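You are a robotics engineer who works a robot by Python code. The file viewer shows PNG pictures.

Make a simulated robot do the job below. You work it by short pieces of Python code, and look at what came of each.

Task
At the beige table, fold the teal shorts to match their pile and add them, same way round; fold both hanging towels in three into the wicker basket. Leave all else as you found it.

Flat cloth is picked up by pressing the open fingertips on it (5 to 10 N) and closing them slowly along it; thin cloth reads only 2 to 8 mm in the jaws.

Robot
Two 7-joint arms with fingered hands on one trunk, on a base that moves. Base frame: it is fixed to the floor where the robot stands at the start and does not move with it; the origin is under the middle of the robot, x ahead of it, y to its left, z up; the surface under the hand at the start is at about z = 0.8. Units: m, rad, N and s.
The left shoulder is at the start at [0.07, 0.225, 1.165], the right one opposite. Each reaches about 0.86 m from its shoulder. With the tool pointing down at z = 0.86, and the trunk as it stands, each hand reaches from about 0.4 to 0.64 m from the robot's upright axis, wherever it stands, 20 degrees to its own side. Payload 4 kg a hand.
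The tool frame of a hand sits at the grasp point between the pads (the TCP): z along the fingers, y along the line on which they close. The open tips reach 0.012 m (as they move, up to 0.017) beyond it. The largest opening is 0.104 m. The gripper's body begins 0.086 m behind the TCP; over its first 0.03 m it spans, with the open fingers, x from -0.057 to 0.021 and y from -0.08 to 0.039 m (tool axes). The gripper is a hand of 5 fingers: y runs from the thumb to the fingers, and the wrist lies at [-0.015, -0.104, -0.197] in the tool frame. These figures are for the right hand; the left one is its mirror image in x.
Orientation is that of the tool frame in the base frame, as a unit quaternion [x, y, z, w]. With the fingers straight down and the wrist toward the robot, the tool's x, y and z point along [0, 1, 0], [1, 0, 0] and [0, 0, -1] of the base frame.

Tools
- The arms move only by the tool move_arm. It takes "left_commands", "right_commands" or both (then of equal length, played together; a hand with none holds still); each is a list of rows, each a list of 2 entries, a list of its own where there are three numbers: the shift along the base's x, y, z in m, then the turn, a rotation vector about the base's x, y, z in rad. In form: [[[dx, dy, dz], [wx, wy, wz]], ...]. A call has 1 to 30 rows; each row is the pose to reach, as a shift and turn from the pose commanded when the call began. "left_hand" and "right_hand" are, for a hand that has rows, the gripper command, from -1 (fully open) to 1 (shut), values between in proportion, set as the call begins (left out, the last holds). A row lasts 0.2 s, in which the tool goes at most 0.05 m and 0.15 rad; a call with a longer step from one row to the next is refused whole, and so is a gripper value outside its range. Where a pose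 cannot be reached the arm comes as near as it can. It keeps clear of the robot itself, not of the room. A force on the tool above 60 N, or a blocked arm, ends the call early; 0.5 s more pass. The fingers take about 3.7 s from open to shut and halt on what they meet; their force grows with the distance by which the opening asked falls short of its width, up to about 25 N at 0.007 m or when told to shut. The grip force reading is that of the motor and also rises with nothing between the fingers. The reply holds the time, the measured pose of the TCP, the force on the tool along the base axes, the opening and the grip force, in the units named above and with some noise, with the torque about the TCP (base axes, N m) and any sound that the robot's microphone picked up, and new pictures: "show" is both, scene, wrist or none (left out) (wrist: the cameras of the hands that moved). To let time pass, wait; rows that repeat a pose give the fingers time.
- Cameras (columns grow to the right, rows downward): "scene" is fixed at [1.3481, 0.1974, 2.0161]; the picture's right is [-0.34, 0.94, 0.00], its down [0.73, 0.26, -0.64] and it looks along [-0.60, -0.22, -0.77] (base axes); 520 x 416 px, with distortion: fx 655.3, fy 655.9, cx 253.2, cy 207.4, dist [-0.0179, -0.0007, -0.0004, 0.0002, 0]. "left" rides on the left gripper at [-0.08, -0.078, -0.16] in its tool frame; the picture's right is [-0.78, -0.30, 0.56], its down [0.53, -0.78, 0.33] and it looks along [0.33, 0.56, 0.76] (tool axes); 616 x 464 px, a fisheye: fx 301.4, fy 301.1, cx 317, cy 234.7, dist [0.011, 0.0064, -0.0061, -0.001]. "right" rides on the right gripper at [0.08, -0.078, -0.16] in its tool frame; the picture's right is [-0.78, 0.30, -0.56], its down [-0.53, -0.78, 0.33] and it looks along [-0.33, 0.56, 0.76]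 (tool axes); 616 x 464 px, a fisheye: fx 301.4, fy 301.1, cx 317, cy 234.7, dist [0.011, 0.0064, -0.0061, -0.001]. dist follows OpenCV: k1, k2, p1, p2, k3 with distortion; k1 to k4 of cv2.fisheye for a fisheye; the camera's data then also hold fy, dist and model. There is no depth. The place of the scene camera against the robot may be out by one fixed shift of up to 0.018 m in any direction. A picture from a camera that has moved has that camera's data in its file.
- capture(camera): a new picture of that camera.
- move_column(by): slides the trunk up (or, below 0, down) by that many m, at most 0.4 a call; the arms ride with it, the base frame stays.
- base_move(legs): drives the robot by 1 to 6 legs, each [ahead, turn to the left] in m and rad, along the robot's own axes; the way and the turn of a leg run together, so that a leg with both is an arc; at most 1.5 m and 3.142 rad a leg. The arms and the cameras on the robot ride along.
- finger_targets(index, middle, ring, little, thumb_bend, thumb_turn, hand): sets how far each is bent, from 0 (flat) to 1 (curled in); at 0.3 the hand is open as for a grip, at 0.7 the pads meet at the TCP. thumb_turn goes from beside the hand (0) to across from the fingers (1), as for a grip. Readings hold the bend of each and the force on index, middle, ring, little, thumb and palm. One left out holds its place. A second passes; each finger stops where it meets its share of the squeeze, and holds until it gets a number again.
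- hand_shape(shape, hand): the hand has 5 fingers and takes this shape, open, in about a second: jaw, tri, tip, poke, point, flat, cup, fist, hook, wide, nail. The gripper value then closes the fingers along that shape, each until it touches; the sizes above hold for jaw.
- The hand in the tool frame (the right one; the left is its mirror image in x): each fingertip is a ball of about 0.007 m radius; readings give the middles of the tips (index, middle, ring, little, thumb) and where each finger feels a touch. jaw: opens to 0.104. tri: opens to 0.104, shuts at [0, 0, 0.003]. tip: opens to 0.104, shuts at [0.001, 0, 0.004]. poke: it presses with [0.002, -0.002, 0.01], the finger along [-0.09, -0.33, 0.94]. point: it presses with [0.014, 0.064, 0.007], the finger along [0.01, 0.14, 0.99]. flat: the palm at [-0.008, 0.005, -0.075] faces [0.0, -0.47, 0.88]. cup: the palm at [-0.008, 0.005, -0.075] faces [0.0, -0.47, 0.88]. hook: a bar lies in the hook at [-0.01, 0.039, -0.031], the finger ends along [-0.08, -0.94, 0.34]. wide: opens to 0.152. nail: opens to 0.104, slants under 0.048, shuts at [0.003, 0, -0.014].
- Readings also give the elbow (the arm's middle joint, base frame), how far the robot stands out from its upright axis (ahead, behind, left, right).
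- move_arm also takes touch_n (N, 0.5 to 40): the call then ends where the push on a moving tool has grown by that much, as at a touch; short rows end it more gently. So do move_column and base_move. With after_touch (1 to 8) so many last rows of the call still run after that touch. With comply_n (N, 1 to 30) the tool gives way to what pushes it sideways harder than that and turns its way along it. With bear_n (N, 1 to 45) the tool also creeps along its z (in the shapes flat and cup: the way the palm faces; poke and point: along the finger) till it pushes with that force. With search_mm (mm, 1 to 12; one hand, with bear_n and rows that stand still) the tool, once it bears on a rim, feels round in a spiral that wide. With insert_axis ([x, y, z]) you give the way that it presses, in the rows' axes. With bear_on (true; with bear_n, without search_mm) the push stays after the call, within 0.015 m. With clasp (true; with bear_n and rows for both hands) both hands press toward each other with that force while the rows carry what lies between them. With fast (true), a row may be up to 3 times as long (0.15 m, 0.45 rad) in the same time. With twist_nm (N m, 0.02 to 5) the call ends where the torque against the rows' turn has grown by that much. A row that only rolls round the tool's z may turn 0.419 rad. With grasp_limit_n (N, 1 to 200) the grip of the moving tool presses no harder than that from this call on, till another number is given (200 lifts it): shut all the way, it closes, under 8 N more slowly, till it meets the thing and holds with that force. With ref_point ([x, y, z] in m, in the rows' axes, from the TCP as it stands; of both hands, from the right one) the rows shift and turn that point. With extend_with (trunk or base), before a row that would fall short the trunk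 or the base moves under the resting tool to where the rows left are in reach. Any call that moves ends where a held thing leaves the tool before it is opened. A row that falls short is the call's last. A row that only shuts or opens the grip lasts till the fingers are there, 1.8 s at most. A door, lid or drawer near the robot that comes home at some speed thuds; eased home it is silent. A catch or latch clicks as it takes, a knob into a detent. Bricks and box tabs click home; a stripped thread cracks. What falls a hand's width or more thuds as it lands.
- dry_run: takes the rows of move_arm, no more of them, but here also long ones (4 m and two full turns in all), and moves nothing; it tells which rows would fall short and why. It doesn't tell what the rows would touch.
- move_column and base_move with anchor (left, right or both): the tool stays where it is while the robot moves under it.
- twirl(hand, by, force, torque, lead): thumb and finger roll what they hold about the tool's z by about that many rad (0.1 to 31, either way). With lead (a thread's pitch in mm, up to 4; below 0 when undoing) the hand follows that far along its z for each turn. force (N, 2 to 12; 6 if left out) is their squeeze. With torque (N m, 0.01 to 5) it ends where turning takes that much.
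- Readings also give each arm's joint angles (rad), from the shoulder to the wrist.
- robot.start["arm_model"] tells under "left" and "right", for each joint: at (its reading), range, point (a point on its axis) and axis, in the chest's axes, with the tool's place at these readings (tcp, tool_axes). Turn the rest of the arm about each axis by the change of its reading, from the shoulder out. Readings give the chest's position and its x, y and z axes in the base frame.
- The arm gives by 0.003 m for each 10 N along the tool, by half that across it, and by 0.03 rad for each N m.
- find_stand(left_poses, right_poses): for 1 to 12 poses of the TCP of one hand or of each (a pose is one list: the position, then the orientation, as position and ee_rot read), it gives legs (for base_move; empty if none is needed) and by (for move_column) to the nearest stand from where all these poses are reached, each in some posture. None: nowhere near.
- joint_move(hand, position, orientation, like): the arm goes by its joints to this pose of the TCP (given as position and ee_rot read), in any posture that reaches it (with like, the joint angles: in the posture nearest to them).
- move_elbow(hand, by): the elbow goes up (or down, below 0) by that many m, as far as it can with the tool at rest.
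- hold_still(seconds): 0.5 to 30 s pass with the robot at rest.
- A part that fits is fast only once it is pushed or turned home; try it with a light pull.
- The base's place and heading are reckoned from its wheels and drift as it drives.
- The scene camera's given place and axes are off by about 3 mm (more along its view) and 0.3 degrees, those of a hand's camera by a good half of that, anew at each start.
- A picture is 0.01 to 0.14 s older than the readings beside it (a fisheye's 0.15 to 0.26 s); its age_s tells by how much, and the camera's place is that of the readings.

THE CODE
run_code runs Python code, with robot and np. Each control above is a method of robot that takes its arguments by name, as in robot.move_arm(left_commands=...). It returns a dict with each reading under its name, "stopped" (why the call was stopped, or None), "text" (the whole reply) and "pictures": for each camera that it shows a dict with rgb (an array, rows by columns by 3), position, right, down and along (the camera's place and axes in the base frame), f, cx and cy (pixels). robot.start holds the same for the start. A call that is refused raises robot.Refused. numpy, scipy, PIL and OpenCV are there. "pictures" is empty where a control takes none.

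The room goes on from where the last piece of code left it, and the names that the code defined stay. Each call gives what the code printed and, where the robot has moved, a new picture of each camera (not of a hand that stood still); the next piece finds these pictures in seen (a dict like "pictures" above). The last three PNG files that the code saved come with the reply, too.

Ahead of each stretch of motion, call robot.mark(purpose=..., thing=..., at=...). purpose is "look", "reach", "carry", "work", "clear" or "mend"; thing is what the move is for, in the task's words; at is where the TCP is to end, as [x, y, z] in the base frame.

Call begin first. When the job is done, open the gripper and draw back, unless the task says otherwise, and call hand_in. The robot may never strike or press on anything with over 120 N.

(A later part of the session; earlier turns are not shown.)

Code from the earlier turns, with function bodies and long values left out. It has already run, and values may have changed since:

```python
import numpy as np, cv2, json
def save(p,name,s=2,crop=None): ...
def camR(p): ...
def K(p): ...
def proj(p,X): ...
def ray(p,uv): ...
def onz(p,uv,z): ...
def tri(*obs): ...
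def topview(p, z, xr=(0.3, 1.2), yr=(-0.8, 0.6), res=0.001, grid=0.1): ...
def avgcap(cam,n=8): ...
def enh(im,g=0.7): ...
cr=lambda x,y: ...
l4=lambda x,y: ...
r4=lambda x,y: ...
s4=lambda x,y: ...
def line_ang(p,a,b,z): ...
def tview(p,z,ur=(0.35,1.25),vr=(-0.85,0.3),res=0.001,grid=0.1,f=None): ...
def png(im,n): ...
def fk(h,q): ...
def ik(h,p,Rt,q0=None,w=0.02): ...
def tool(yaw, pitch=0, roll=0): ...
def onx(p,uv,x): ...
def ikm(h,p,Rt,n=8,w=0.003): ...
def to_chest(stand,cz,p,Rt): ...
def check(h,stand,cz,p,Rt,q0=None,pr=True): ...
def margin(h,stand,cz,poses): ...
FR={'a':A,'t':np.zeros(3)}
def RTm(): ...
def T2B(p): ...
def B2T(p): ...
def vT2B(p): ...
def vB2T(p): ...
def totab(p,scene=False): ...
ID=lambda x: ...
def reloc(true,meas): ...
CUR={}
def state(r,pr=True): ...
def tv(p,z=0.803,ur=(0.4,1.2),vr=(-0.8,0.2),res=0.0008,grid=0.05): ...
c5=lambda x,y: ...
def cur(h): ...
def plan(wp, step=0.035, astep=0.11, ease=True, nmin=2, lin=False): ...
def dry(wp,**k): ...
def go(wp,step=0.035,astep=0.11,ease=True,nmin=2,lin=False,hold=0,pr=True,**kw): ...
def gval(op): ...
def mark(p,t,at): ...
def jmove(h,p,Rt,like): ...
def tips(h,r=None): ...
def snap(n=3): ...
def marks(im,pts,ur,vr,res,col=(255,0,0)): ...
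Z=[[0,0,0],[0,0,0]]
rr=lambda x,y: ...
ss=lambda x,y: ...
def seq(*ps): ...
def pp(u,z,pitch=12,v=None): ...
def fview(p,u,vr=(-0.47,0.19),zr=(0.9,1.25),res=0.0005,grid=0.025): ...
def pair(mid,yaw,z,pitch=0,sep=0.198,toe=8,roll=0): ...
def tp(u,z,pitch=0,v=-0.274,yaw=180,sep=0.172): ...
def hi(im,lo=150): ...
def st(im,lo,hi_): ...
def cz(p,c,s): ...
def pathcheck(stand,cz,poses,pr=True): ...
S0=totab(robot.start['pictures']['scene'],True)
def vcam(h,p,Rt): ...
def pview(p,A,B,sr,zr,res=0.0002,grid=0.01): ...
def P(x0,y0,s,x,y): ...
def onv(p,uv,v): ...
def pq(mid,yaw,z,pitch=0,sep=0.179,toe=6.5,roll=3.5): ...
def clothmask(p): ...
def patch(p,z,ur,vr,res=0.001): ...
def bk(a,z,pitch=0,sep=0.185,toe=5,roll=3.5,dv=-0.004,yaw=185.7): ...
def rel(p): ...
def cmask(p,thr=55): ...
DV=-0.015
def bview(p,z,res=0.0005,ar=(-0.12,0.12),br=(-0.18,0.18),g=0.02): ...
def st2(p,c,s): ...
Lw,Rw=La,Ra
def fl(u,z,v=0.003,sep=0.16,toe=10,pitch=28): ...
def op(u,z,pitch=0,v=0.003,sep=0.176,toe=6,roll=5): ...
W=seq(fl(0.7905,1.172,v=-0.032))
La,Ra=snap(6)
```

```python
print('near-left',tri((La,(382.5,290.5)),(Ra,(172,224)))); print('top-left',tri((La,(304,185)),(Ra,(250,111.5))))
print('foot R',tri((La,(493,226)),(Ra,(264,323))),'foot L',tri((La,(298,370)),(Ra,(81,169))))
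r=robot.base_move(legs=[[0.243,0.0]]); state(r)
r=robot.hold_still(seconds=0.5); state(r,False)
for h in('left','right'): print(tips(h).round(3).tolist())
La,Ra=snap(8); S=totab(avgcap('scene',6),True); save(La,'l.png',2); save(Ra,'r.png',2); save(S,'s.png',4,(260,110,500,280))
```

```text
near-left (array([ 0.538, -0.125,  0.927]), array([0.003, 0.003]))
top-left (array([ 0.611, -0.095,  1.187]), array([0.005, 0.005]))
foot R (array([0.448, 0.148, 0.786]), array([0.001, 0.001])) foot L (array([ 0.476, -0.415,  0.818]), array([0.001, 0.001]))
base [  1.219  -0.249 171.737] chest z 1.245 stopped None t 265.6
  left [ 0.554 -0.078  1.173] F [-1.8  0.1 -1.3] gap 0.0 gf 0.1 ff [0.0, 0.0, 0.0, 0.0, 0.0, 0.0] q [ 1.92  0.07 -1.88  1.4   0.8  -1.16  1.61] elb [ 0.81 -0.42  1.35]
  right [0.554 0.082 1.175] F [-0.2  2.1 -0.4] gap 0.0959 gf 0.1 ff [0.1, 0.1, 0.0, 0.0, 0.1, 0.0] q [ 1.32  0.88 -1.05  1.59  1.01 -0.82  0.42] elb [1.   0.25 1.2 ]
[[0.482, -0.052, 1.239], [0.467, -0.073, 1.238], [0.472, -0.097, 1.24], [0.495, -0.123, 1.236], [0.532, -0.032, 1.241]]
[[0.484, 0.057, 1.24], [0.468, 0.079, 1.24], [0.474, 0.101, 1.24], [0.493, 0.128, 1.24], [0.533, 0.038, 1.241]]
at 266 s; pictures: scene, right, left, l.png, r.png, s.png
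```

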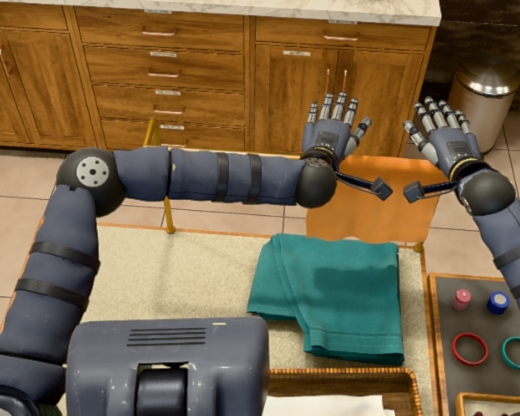

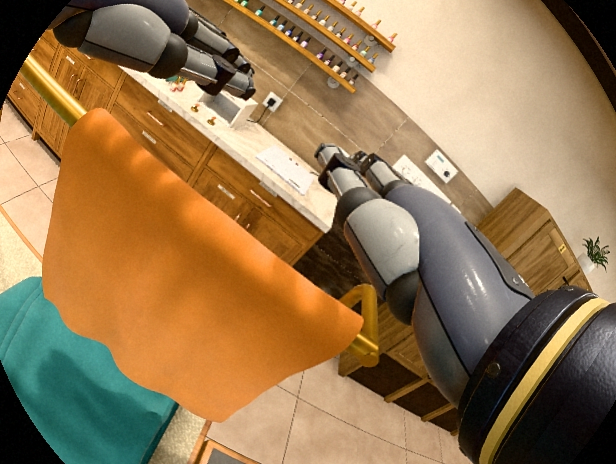

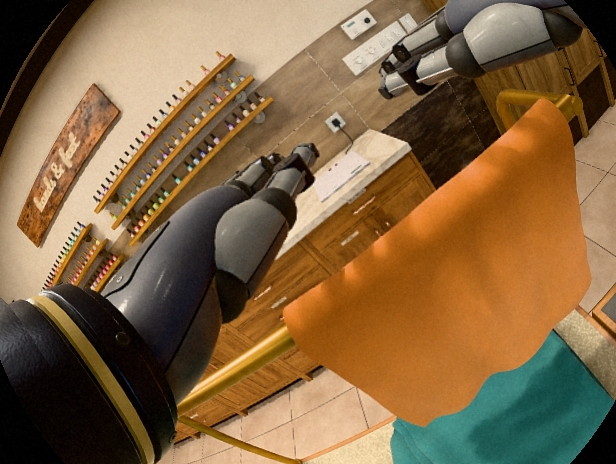

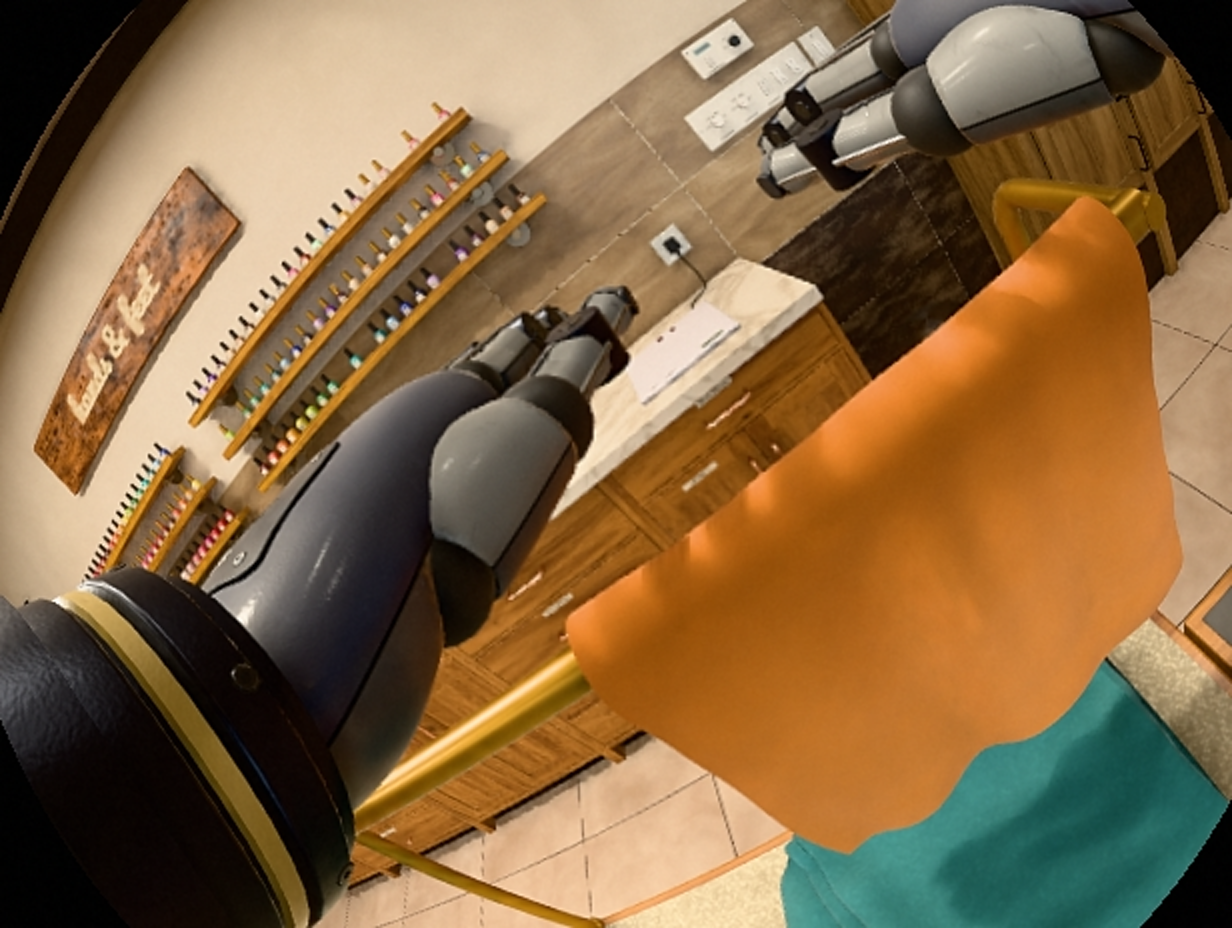

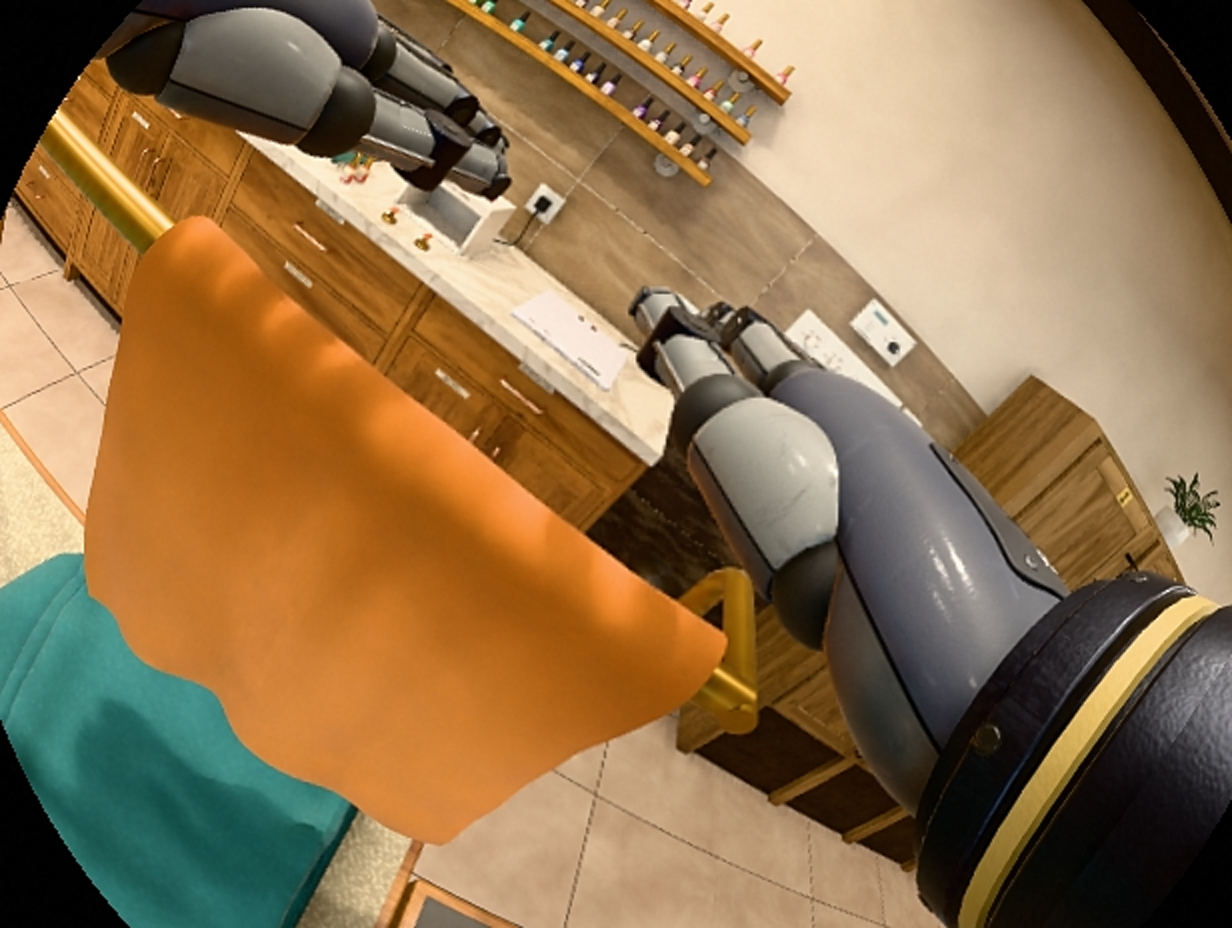

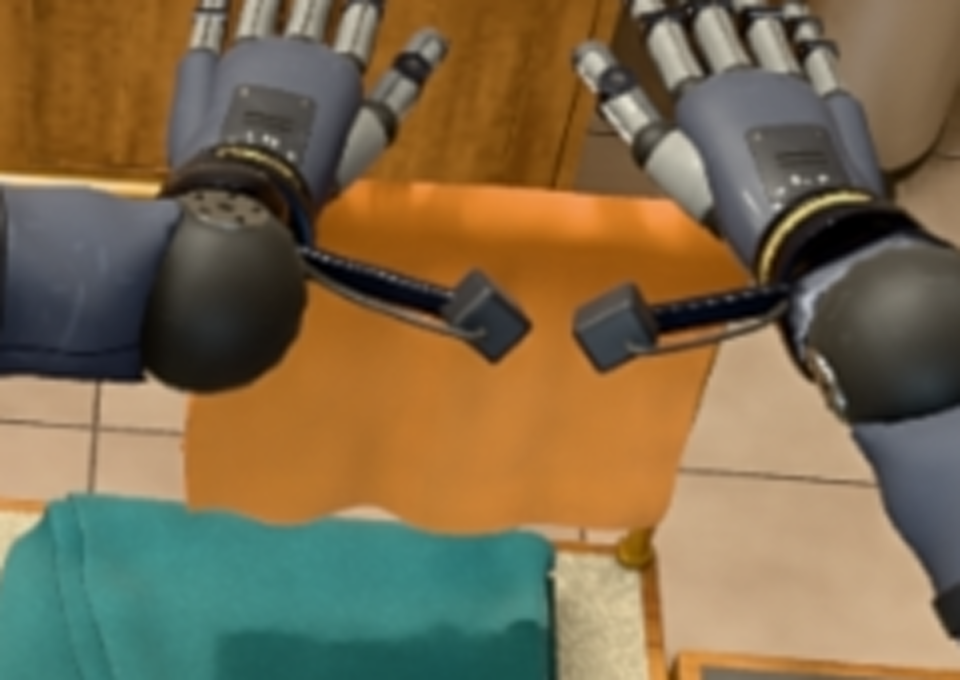

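```python
a=fview(La,0.554,(-0.2,0.2),(0.92,1.26),0.0006,0.02); b=fview(Ra,0.554,(-0.2,0.2),(0.92,1.26),0.0006,0.02)
png(np.hstack([a,b]),'a.png')
png(np.hstack([cz(La,(530,80,600,140),10),cz(Ra,(330,310,400,370),10)]),'b.png')
png(np.vstack([bview(S0,0.853,ar=(-0.15,0.0),br=(-0.22,0.22)),bview(S,0.853,ar=(-0.15,0.0),br=(-0.22,0.22)),bview(Rw,0.853,ar=(-0.15,0.13),br=(-0.22,0.22))]),'c.png')
```

```text
at 266 s; pictures: a.png, b.png, c.png
```

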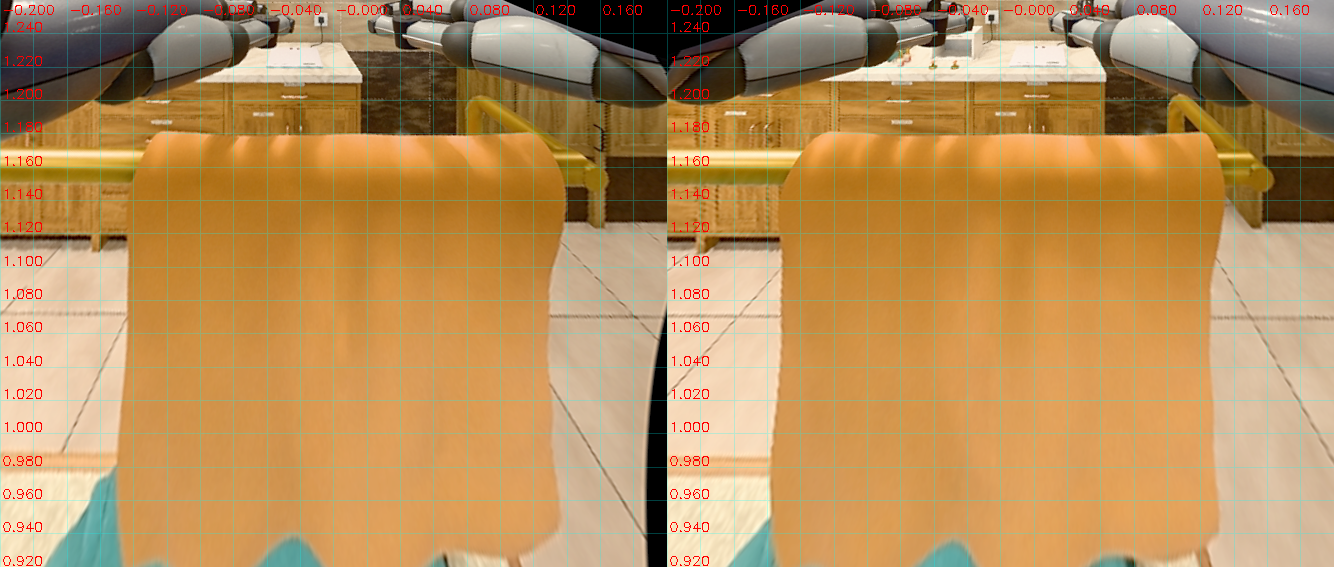

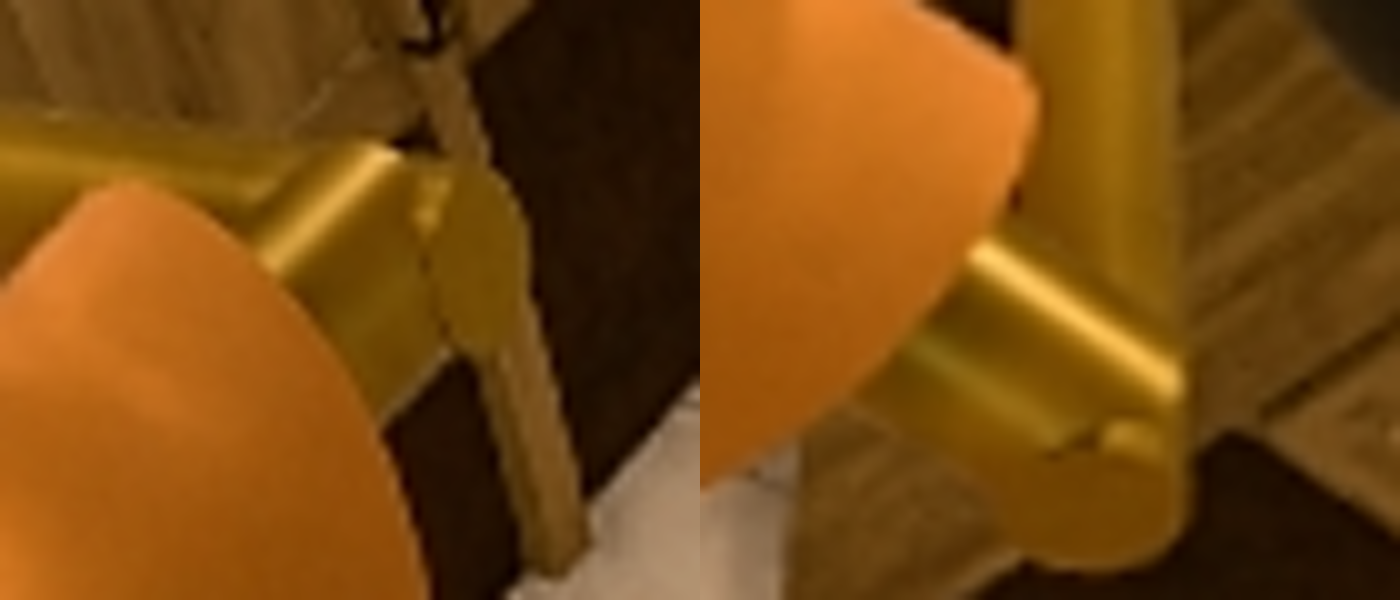

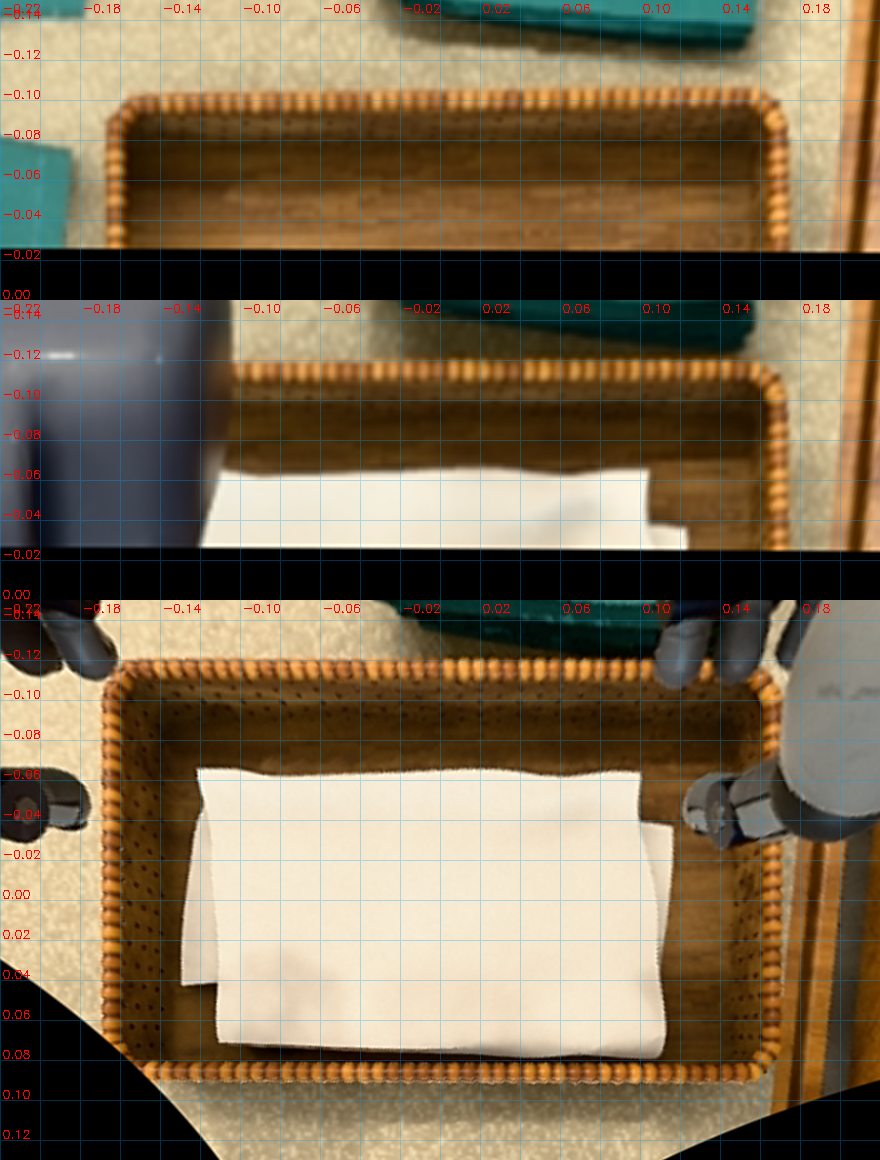

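```python
print('cap',tri((La,P(530,80,10,478,265)),(Ra,P(330,310,10,1100-700,510))))
print('cap ref (scene)',onz(S0,(465,172.5),1.167))
print('nl',tri((La,(425,427)),(Ra,(44.5,297))),tri((La,(425,427)),(Ra,(44.5,297)),(S,(307,237))))
print('notch',tri((La,(493,373)),(Ra,(106,345))))
print('nr',tri((La,(590,285)),(Ra,(222,421))))
print(La['position'],Ra['position'])
# scene check of the hands
for h in('left','right'): print(h,proj(S,tips(h)).round(1).tolist())
im=cz(S,(290,80,470,160),7)
for h in('left','right'):
    for q in proj(S,tips(h)): cv2.circle(im,(int((q[0]-290+0.5)*7),int((q[1]-80+0.5)*7)),6,(255,0,0),2)
png(im,'a.png')
```

```text
cap (array([0.554, 0.157, 1.153]), array([0., 0.]))
cap ref (scene) [0.562 0.152 1.167]
nl (array([ 0.571, -0.114,  0.953]), array([0., 0.])) (array([ 0.572, -0.113,  0.958]), array([0.   , 0.001, 0.001]))
notch (array([ 0.573, -0.021,  0.979]), array([0., 0.]))
nr (array([0.557, 0.129, 0.95 ]), array([0.002, 0.002]))
[ 0.707 -0.024  1.277] [0.71  0.029 1.278]
left [[354.0, 103.9], [342.4, 97.6], [328.6, 97.9], [313.7, 107.3], [365.7, 123.3]]
right [[416.7, 107.8], [428.1, 102.9], [441.2, 106.1], [457.8, 114.0], [407.2, 126.3]]
at 266 s; pictures: a.png
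```

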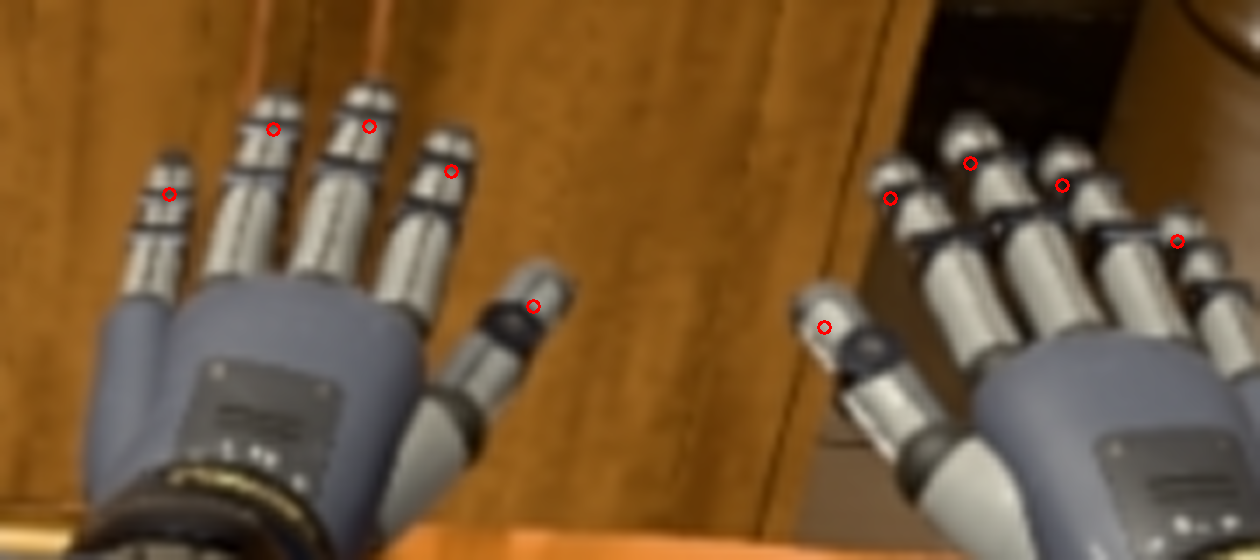

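```python
P0=fl(0.557,1.130,v=-0.001,sep=0.158,pitch=24)
mark('reach','orange towel',P0['right'][0]-[0,0,0.008])
r=go(seq(P0),step=0.015)
r=go(seq(fl(0.557,1.125,v=-0.001,sep=0.158,pitch=24)),step=0.003,hold=5,bear_n=3)
for h in('left','right'): print(tips(h).round(3).tolist())
La,Ra=snap(6); S=totab(avgcap('scene',6),True); save(La,'l.png',2); save(Ra,'r.png',2)
im=cz(S,(290,100,470,250),6)
for h in('left','right'):
    for q in proj(S,tips(h)): cv2.circle(im,(int((q[0]-290+0.5)*6),int((q[1]-100+0.5)*6)),6,(255,0,0),2)
png(im,'a.png')
```

```text
base [  1.219  -0.249 171.737] chest z 1.245 stopped None t 267.4
  left [ 0.557 -0.08   1.129] F [-2.2  0.3  2.8] gap 0.0 gf 0.0 ff [0.0, 0.0, 0.0, 0.1, 0.0, 0.0] q [ 1.86  0.07 -1.89  1.4   0.8  -1.15  1.61] elb [ 0.8  -0.42  1.33]
  right [0.557 0.079 1.13 ] F [-1.   0.4  0. ] gap 0.0959 gf 0.1 ff [0.0, 0.0, 0.0, 0.0, 0.0, 0.1] q [ 1.28  0.87 -1.07  1.59  0.98 -0.84  0.44] elb [1.   0.25 1.19]
base [  1.219  -0.249 171.737] chest z 1.245 stopped None t 268.9
  left [ 0.557 -0.079  1.125] F [-3.4 -0.5  0.8] gap 0.0 gf 0.1 ff [0.0, 0.0, 0.0, 0.0, 0.0, 0.0] q [ 1.85  0.07 -1.89  1.4   0.78 -1.15  1.62] elb [ 0.8  -0.42  1.33]
  right [0.557 0.077 1.121] F [-0.4  1.   1.5] gap 0.0959 gf 0.1 ff [0.0, 0.1, 0.0, 0.1, 0.0, 0.0] q [ 1.26  0.87 -1.07  1.59  0.98 -0.82  0.44] elb [1.   0.25 1.18]
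[[0.483, -0.054, 1.187], [0.467, -0.074, 1.185], [0.472, -0.099, 1.187], [0.496, -0.124, 1.185], [0.533, -0.034, 1.192]]
[[0.483, 0.052, 1.183], [0.467, 0.073, 1.182], [0.474, 0.095, 1.182], [0.492, 0.122, 1.185], [0.533, 0.033, 1.187]]
at 269 s; pictures: scene, right, left, l.png, r.png, a.png
```

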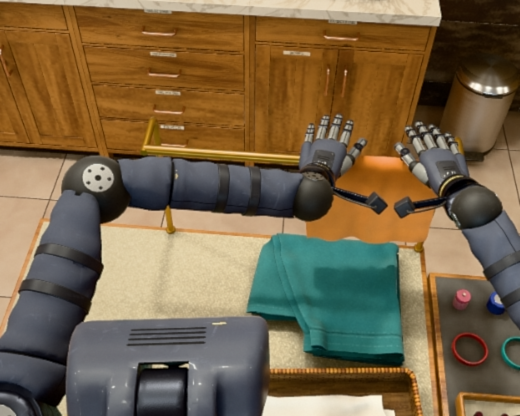

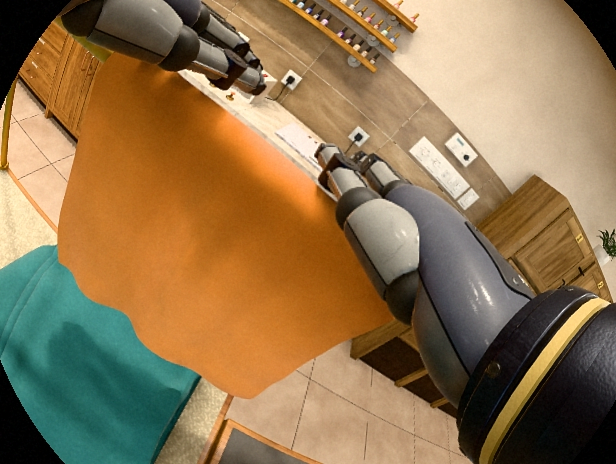

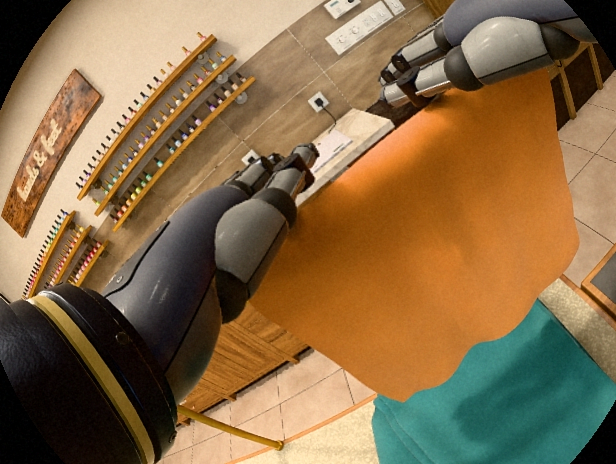

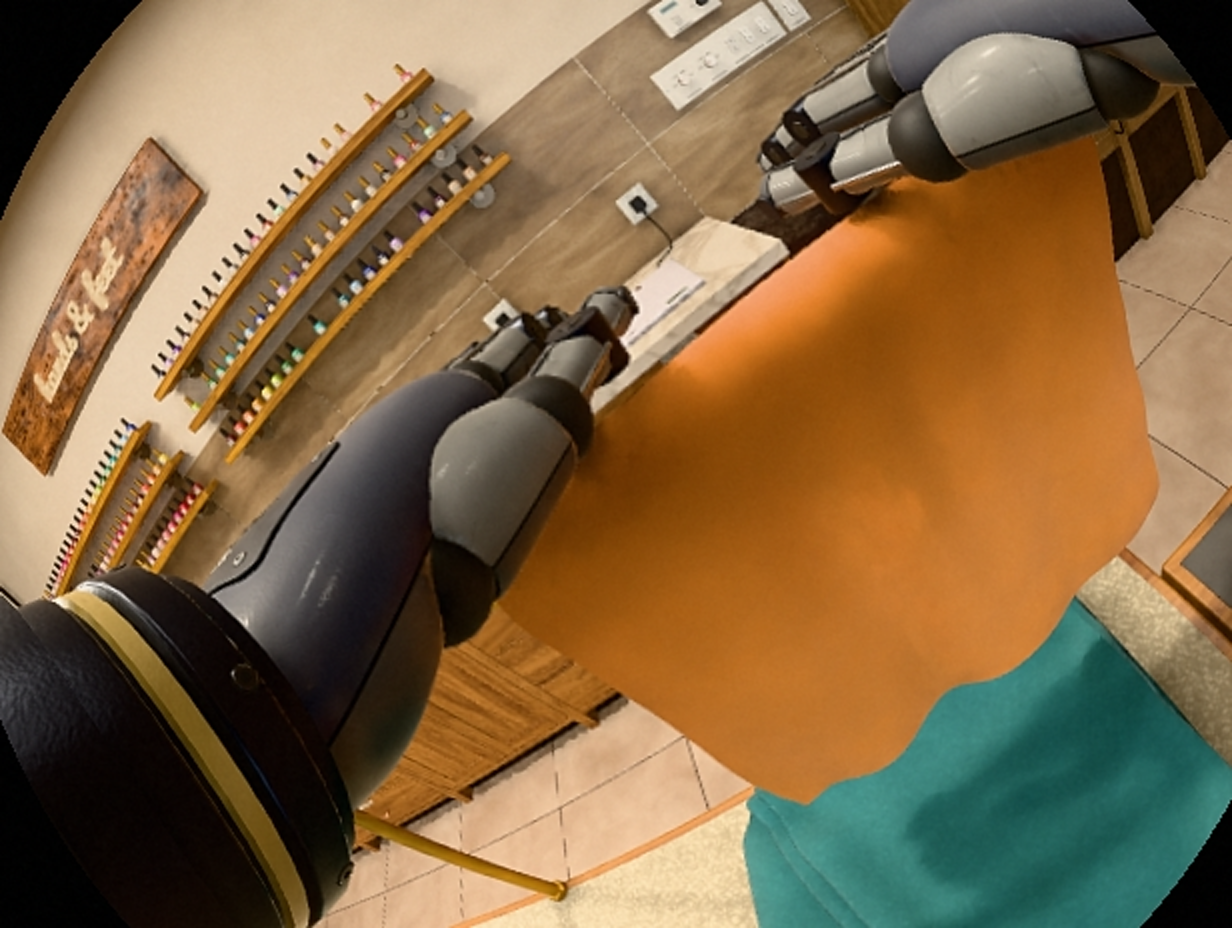

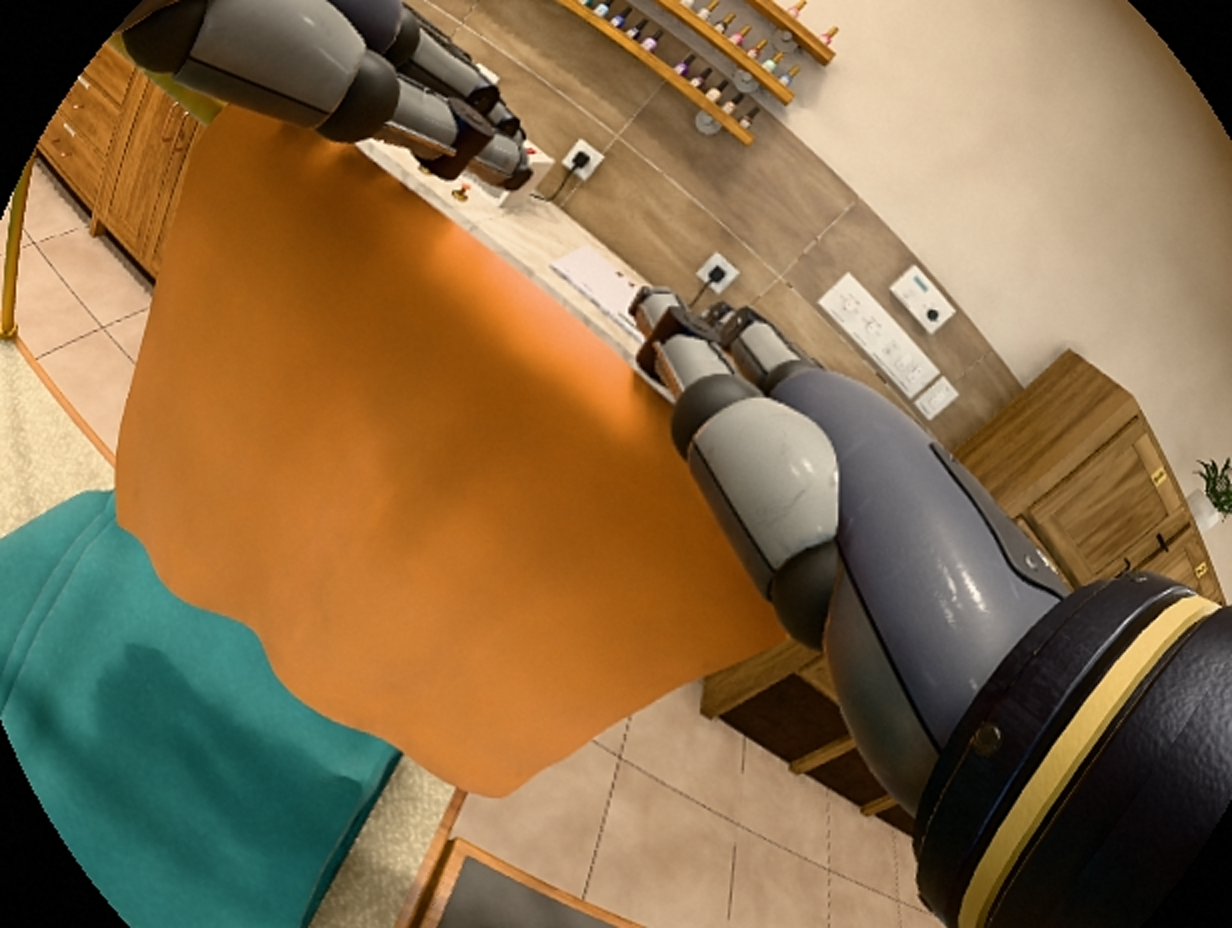

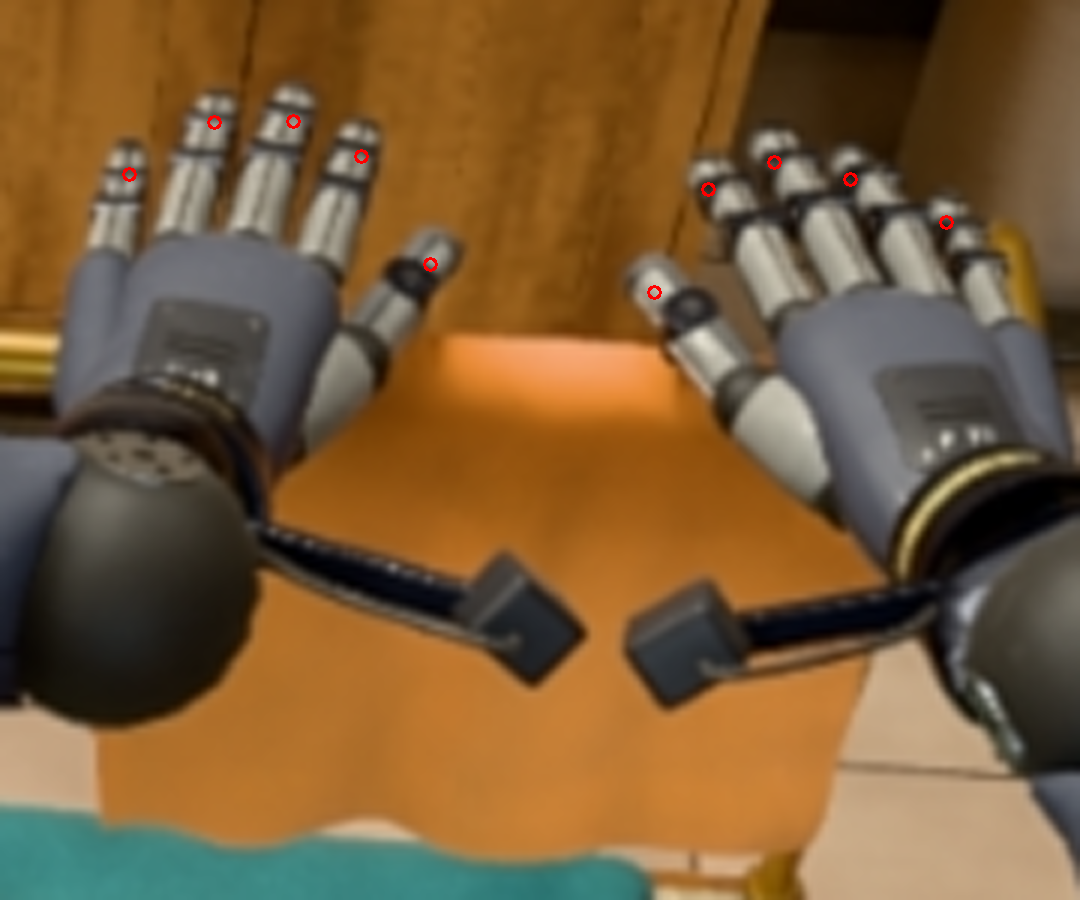

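```python
FR['t']=FR['t']+RTm()@np.array([0.006,0,0]); state(CUR['r'],False)
Sref=S
Lp,LR=cur('left'); Rp,RR=cur('right'); Lp0,Rp0=Lp.copy(),Rp.copy(); print(Lp,Rp)
mark('work','orange towel',Rp+[0.072,0,0.005])
def rows_of(d,n,pre=0,post=0):
    return [Z]*pre+[[vT2B(np.array(d)*k/n).tolist(),[0,0,0]] for k in range(1,n+1)]+[[vT2B(np.array(d)).tolist(),[0,0,0]]]*post
r=robot.move_arm(left_commands=rows_of([0.035,0,0.001],10,4),right_commands=rows_of([0.037,0,0.001],10,4),bear_n=5); state(r)
La,Ra=snap(6); S=totab(avgcap('scene',6),True); save(La,'l.png',1.5); save(Ra,'r.png',1.5)
png(np.hstack([fview(Sref,0.565,(-0.2,0.2),(0.86,1.26),0.0006,0.02),fview(S,0.565,(-0.2,0.2),(0.86,1.26),0.0006,0.02)]),'a.png')
```

```text
[ 0.551 -0.079  1.125] [0.551 0.077 1.121]
base [  1.213  -0.249 171.737] chest z 1.245 stopped None t 272.2
  left [ 0.587 -0.08   1.108] F [-3.8 -0.6  0.7] gap 0.0 gf 0.0 ff [0.0, 0.1, 0.0, 1.4, 0.0, 0.1] q [ 1.83  0.09 -1.89  1.54  0.73 -1.24  1.72] elb [ 0.79 -0.43  1.32]
  right [0.589 0.077 1.109] F [-1.9  1.4  2.6] gap 0.0959 gf 0.1 ff [0.0, 0.0, 0.1, 0.0, 0.0, 0.0] q [ 1.19  0.97 -1.06  1.76  0.93 -0.83  0.52] elb [1.02 0.27 1.18]
at 274 s; pictures: scene, right, left, l.png, r.png, a.png
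```

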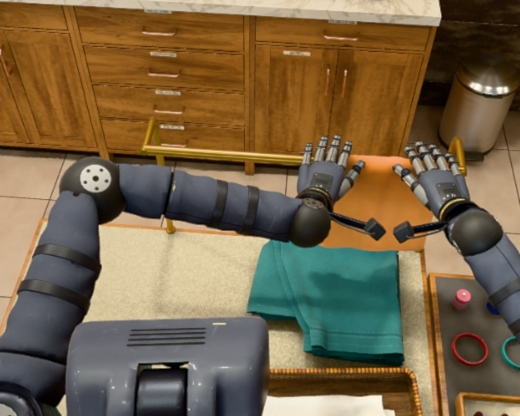

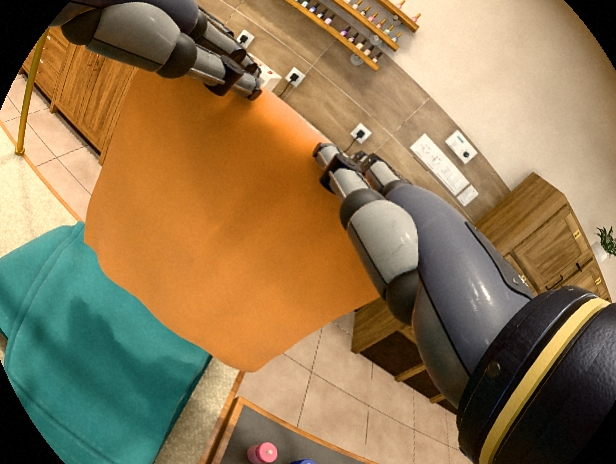

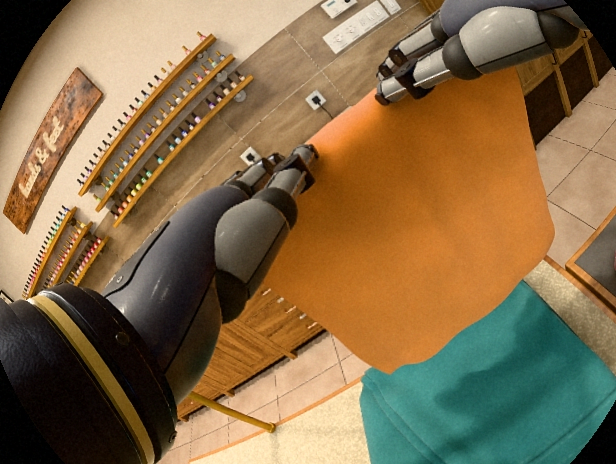

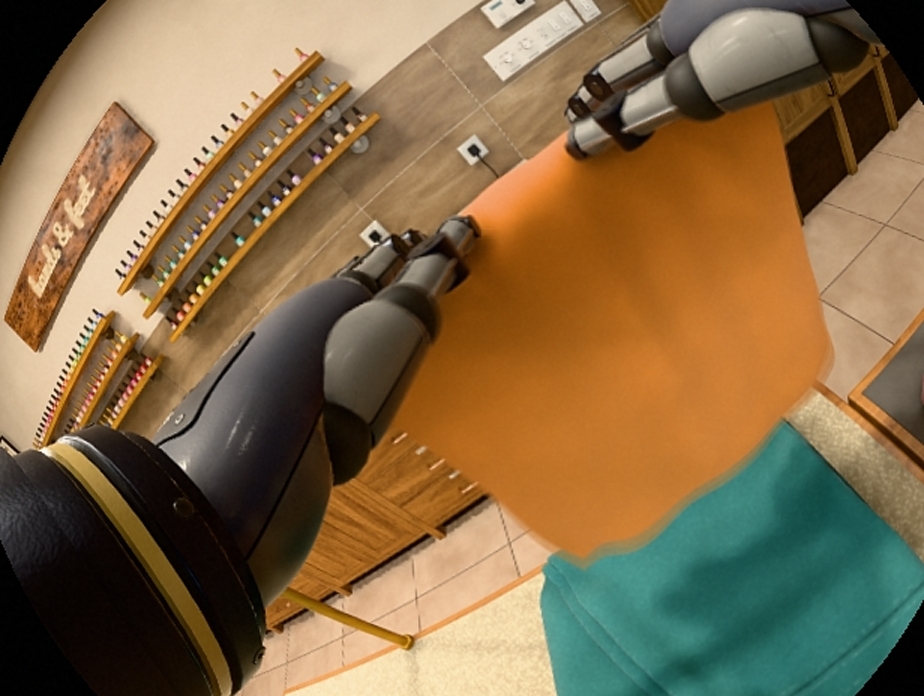

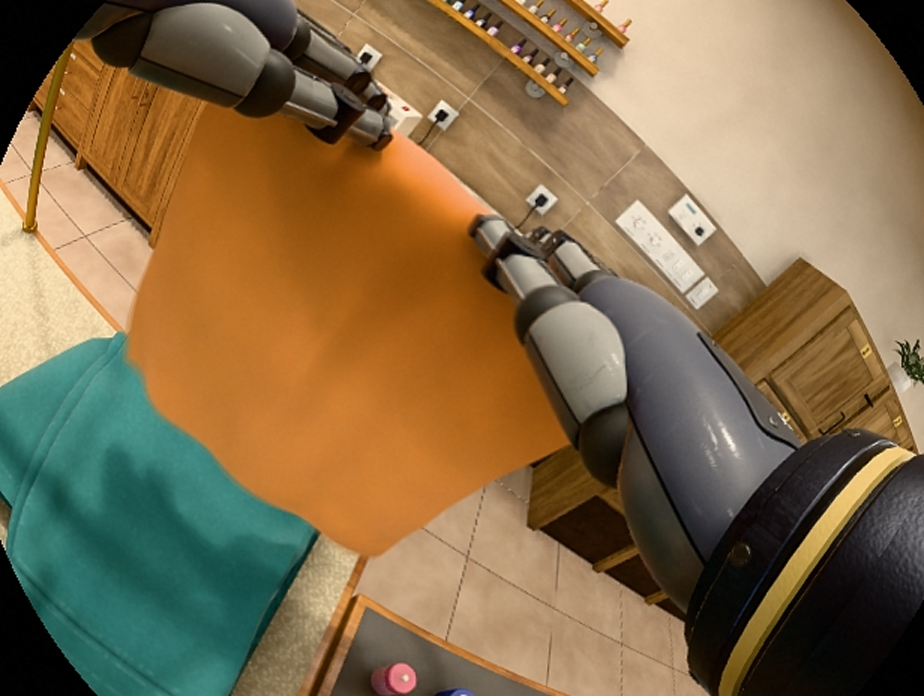

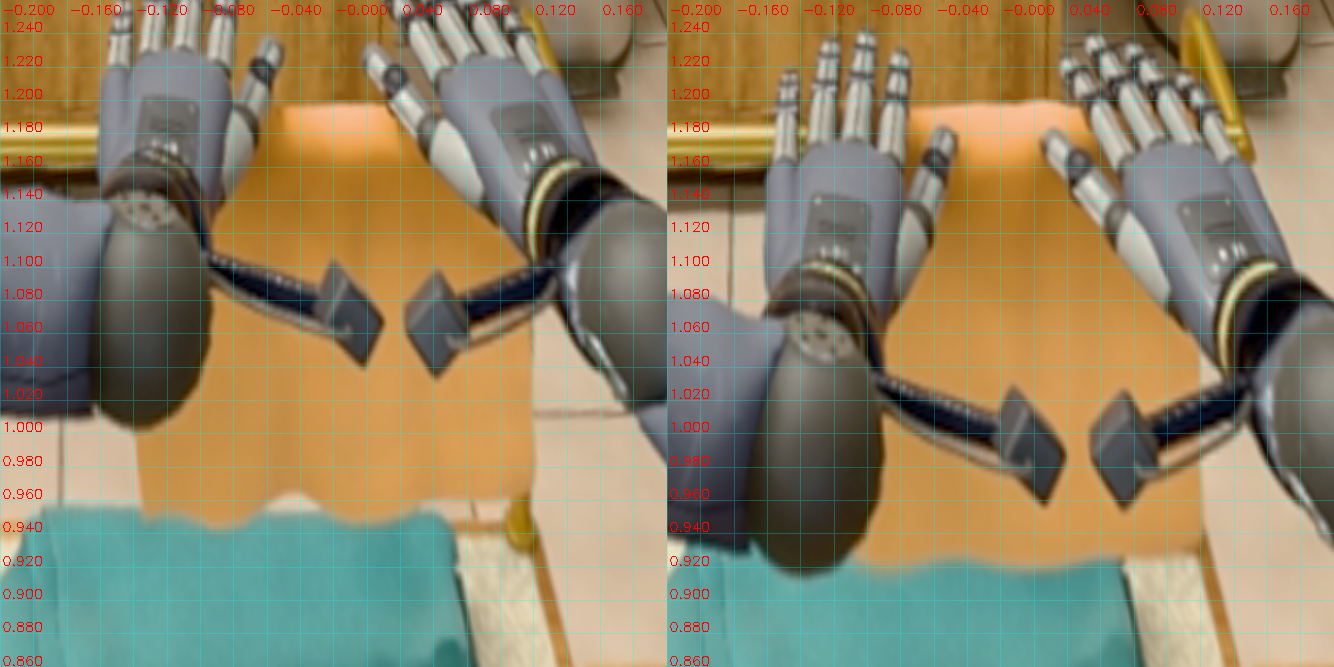

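```python
La,Ra=snap(8); S=totab(avgcap('scene',6),True)
for h in('left','right'): print(tips(h).round(3).tolist(),CUR['r'][h+'_bend'])
png(np.hstack([fview(La,0.565,(-0.2,0.2),(0.84,1.22),0.0006,0.02),fview(Ra,0.565,(-0.2,0.2),(0.84,1.22),0.0006,0.02)]),'a.png')
png(np.hstack([cz(La,(360,30,560,130),4),cz(Ra,(110,10,310,110),4)]),'b.png')
def omask(p):
    hsv=cv2.cvtColor(p['rgb'],cv2.COLOR_RGB2HSV); return ((hsv[...,0]>6)&(hsv[...,0]<20)&(hsv[...,1]>140)&(hsv[...,2]>120)).astype(np.uint8)
def bottom(p,u=0.565,vs=np.arange(-0.10,0.115,0.02)):
    m=omask(p); out=[]
    for v in vs:
        zs=np.arange(0.99,0.82,-0.001); uv=proj(p,np.c_[np.full_like(zs,u),np.full_like(zs,v),zs]).round().astype(int)
        ins=m[np.clip(uv[:,1],0,m.shape[0]-1),np.clip(uv[:,0],0,m.shape[1]-1)]
        k=np.argmax(ins==0); out.append(round(zs[k],3))
    return np.array(out)
print(bottom(Sref)); print(bottom(S)); print(bottom(La)); print(bottom(Ra))
```

```text
[[0.513, -0.054, 1.17], [0.497, -0.075, 1.169], [0.503, -0.099, 1.171], [0.525, -0.124, 1.17], [0.564, -0.036, 1.175]] [0.0, 0.0, 0.0, 0.01, 0.32, 0.0]
[[0.516, 0.051, 1.171], [0.5, 0.072, 1.169], [0.506, 0.095, 1.17], [0.525, 0.122, 1.174], [0.565, 0.031, 1.174]] [0.0, 0.0, 0.0, 0.0, 0.32, 0.02]
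[0.953 0.949 0.948 0.96  0.963 0.952 0.948 0.954 0.96  0.959 0.961]
[0.99  0.99  0.92  0.926 0.99  0.99  0.99  0.923 0.99  0.99  0.988]
[0.94  0.923 0.921 0.931 0.932 0.926 0.924 0.929 0.935 0.932 0.917]
[0.938 0.918 0.922 0.928 0.928 0.923 0.921 0.927 0.933 0.93  0.931]
at 277 s; pictures: a.png, b.png
```

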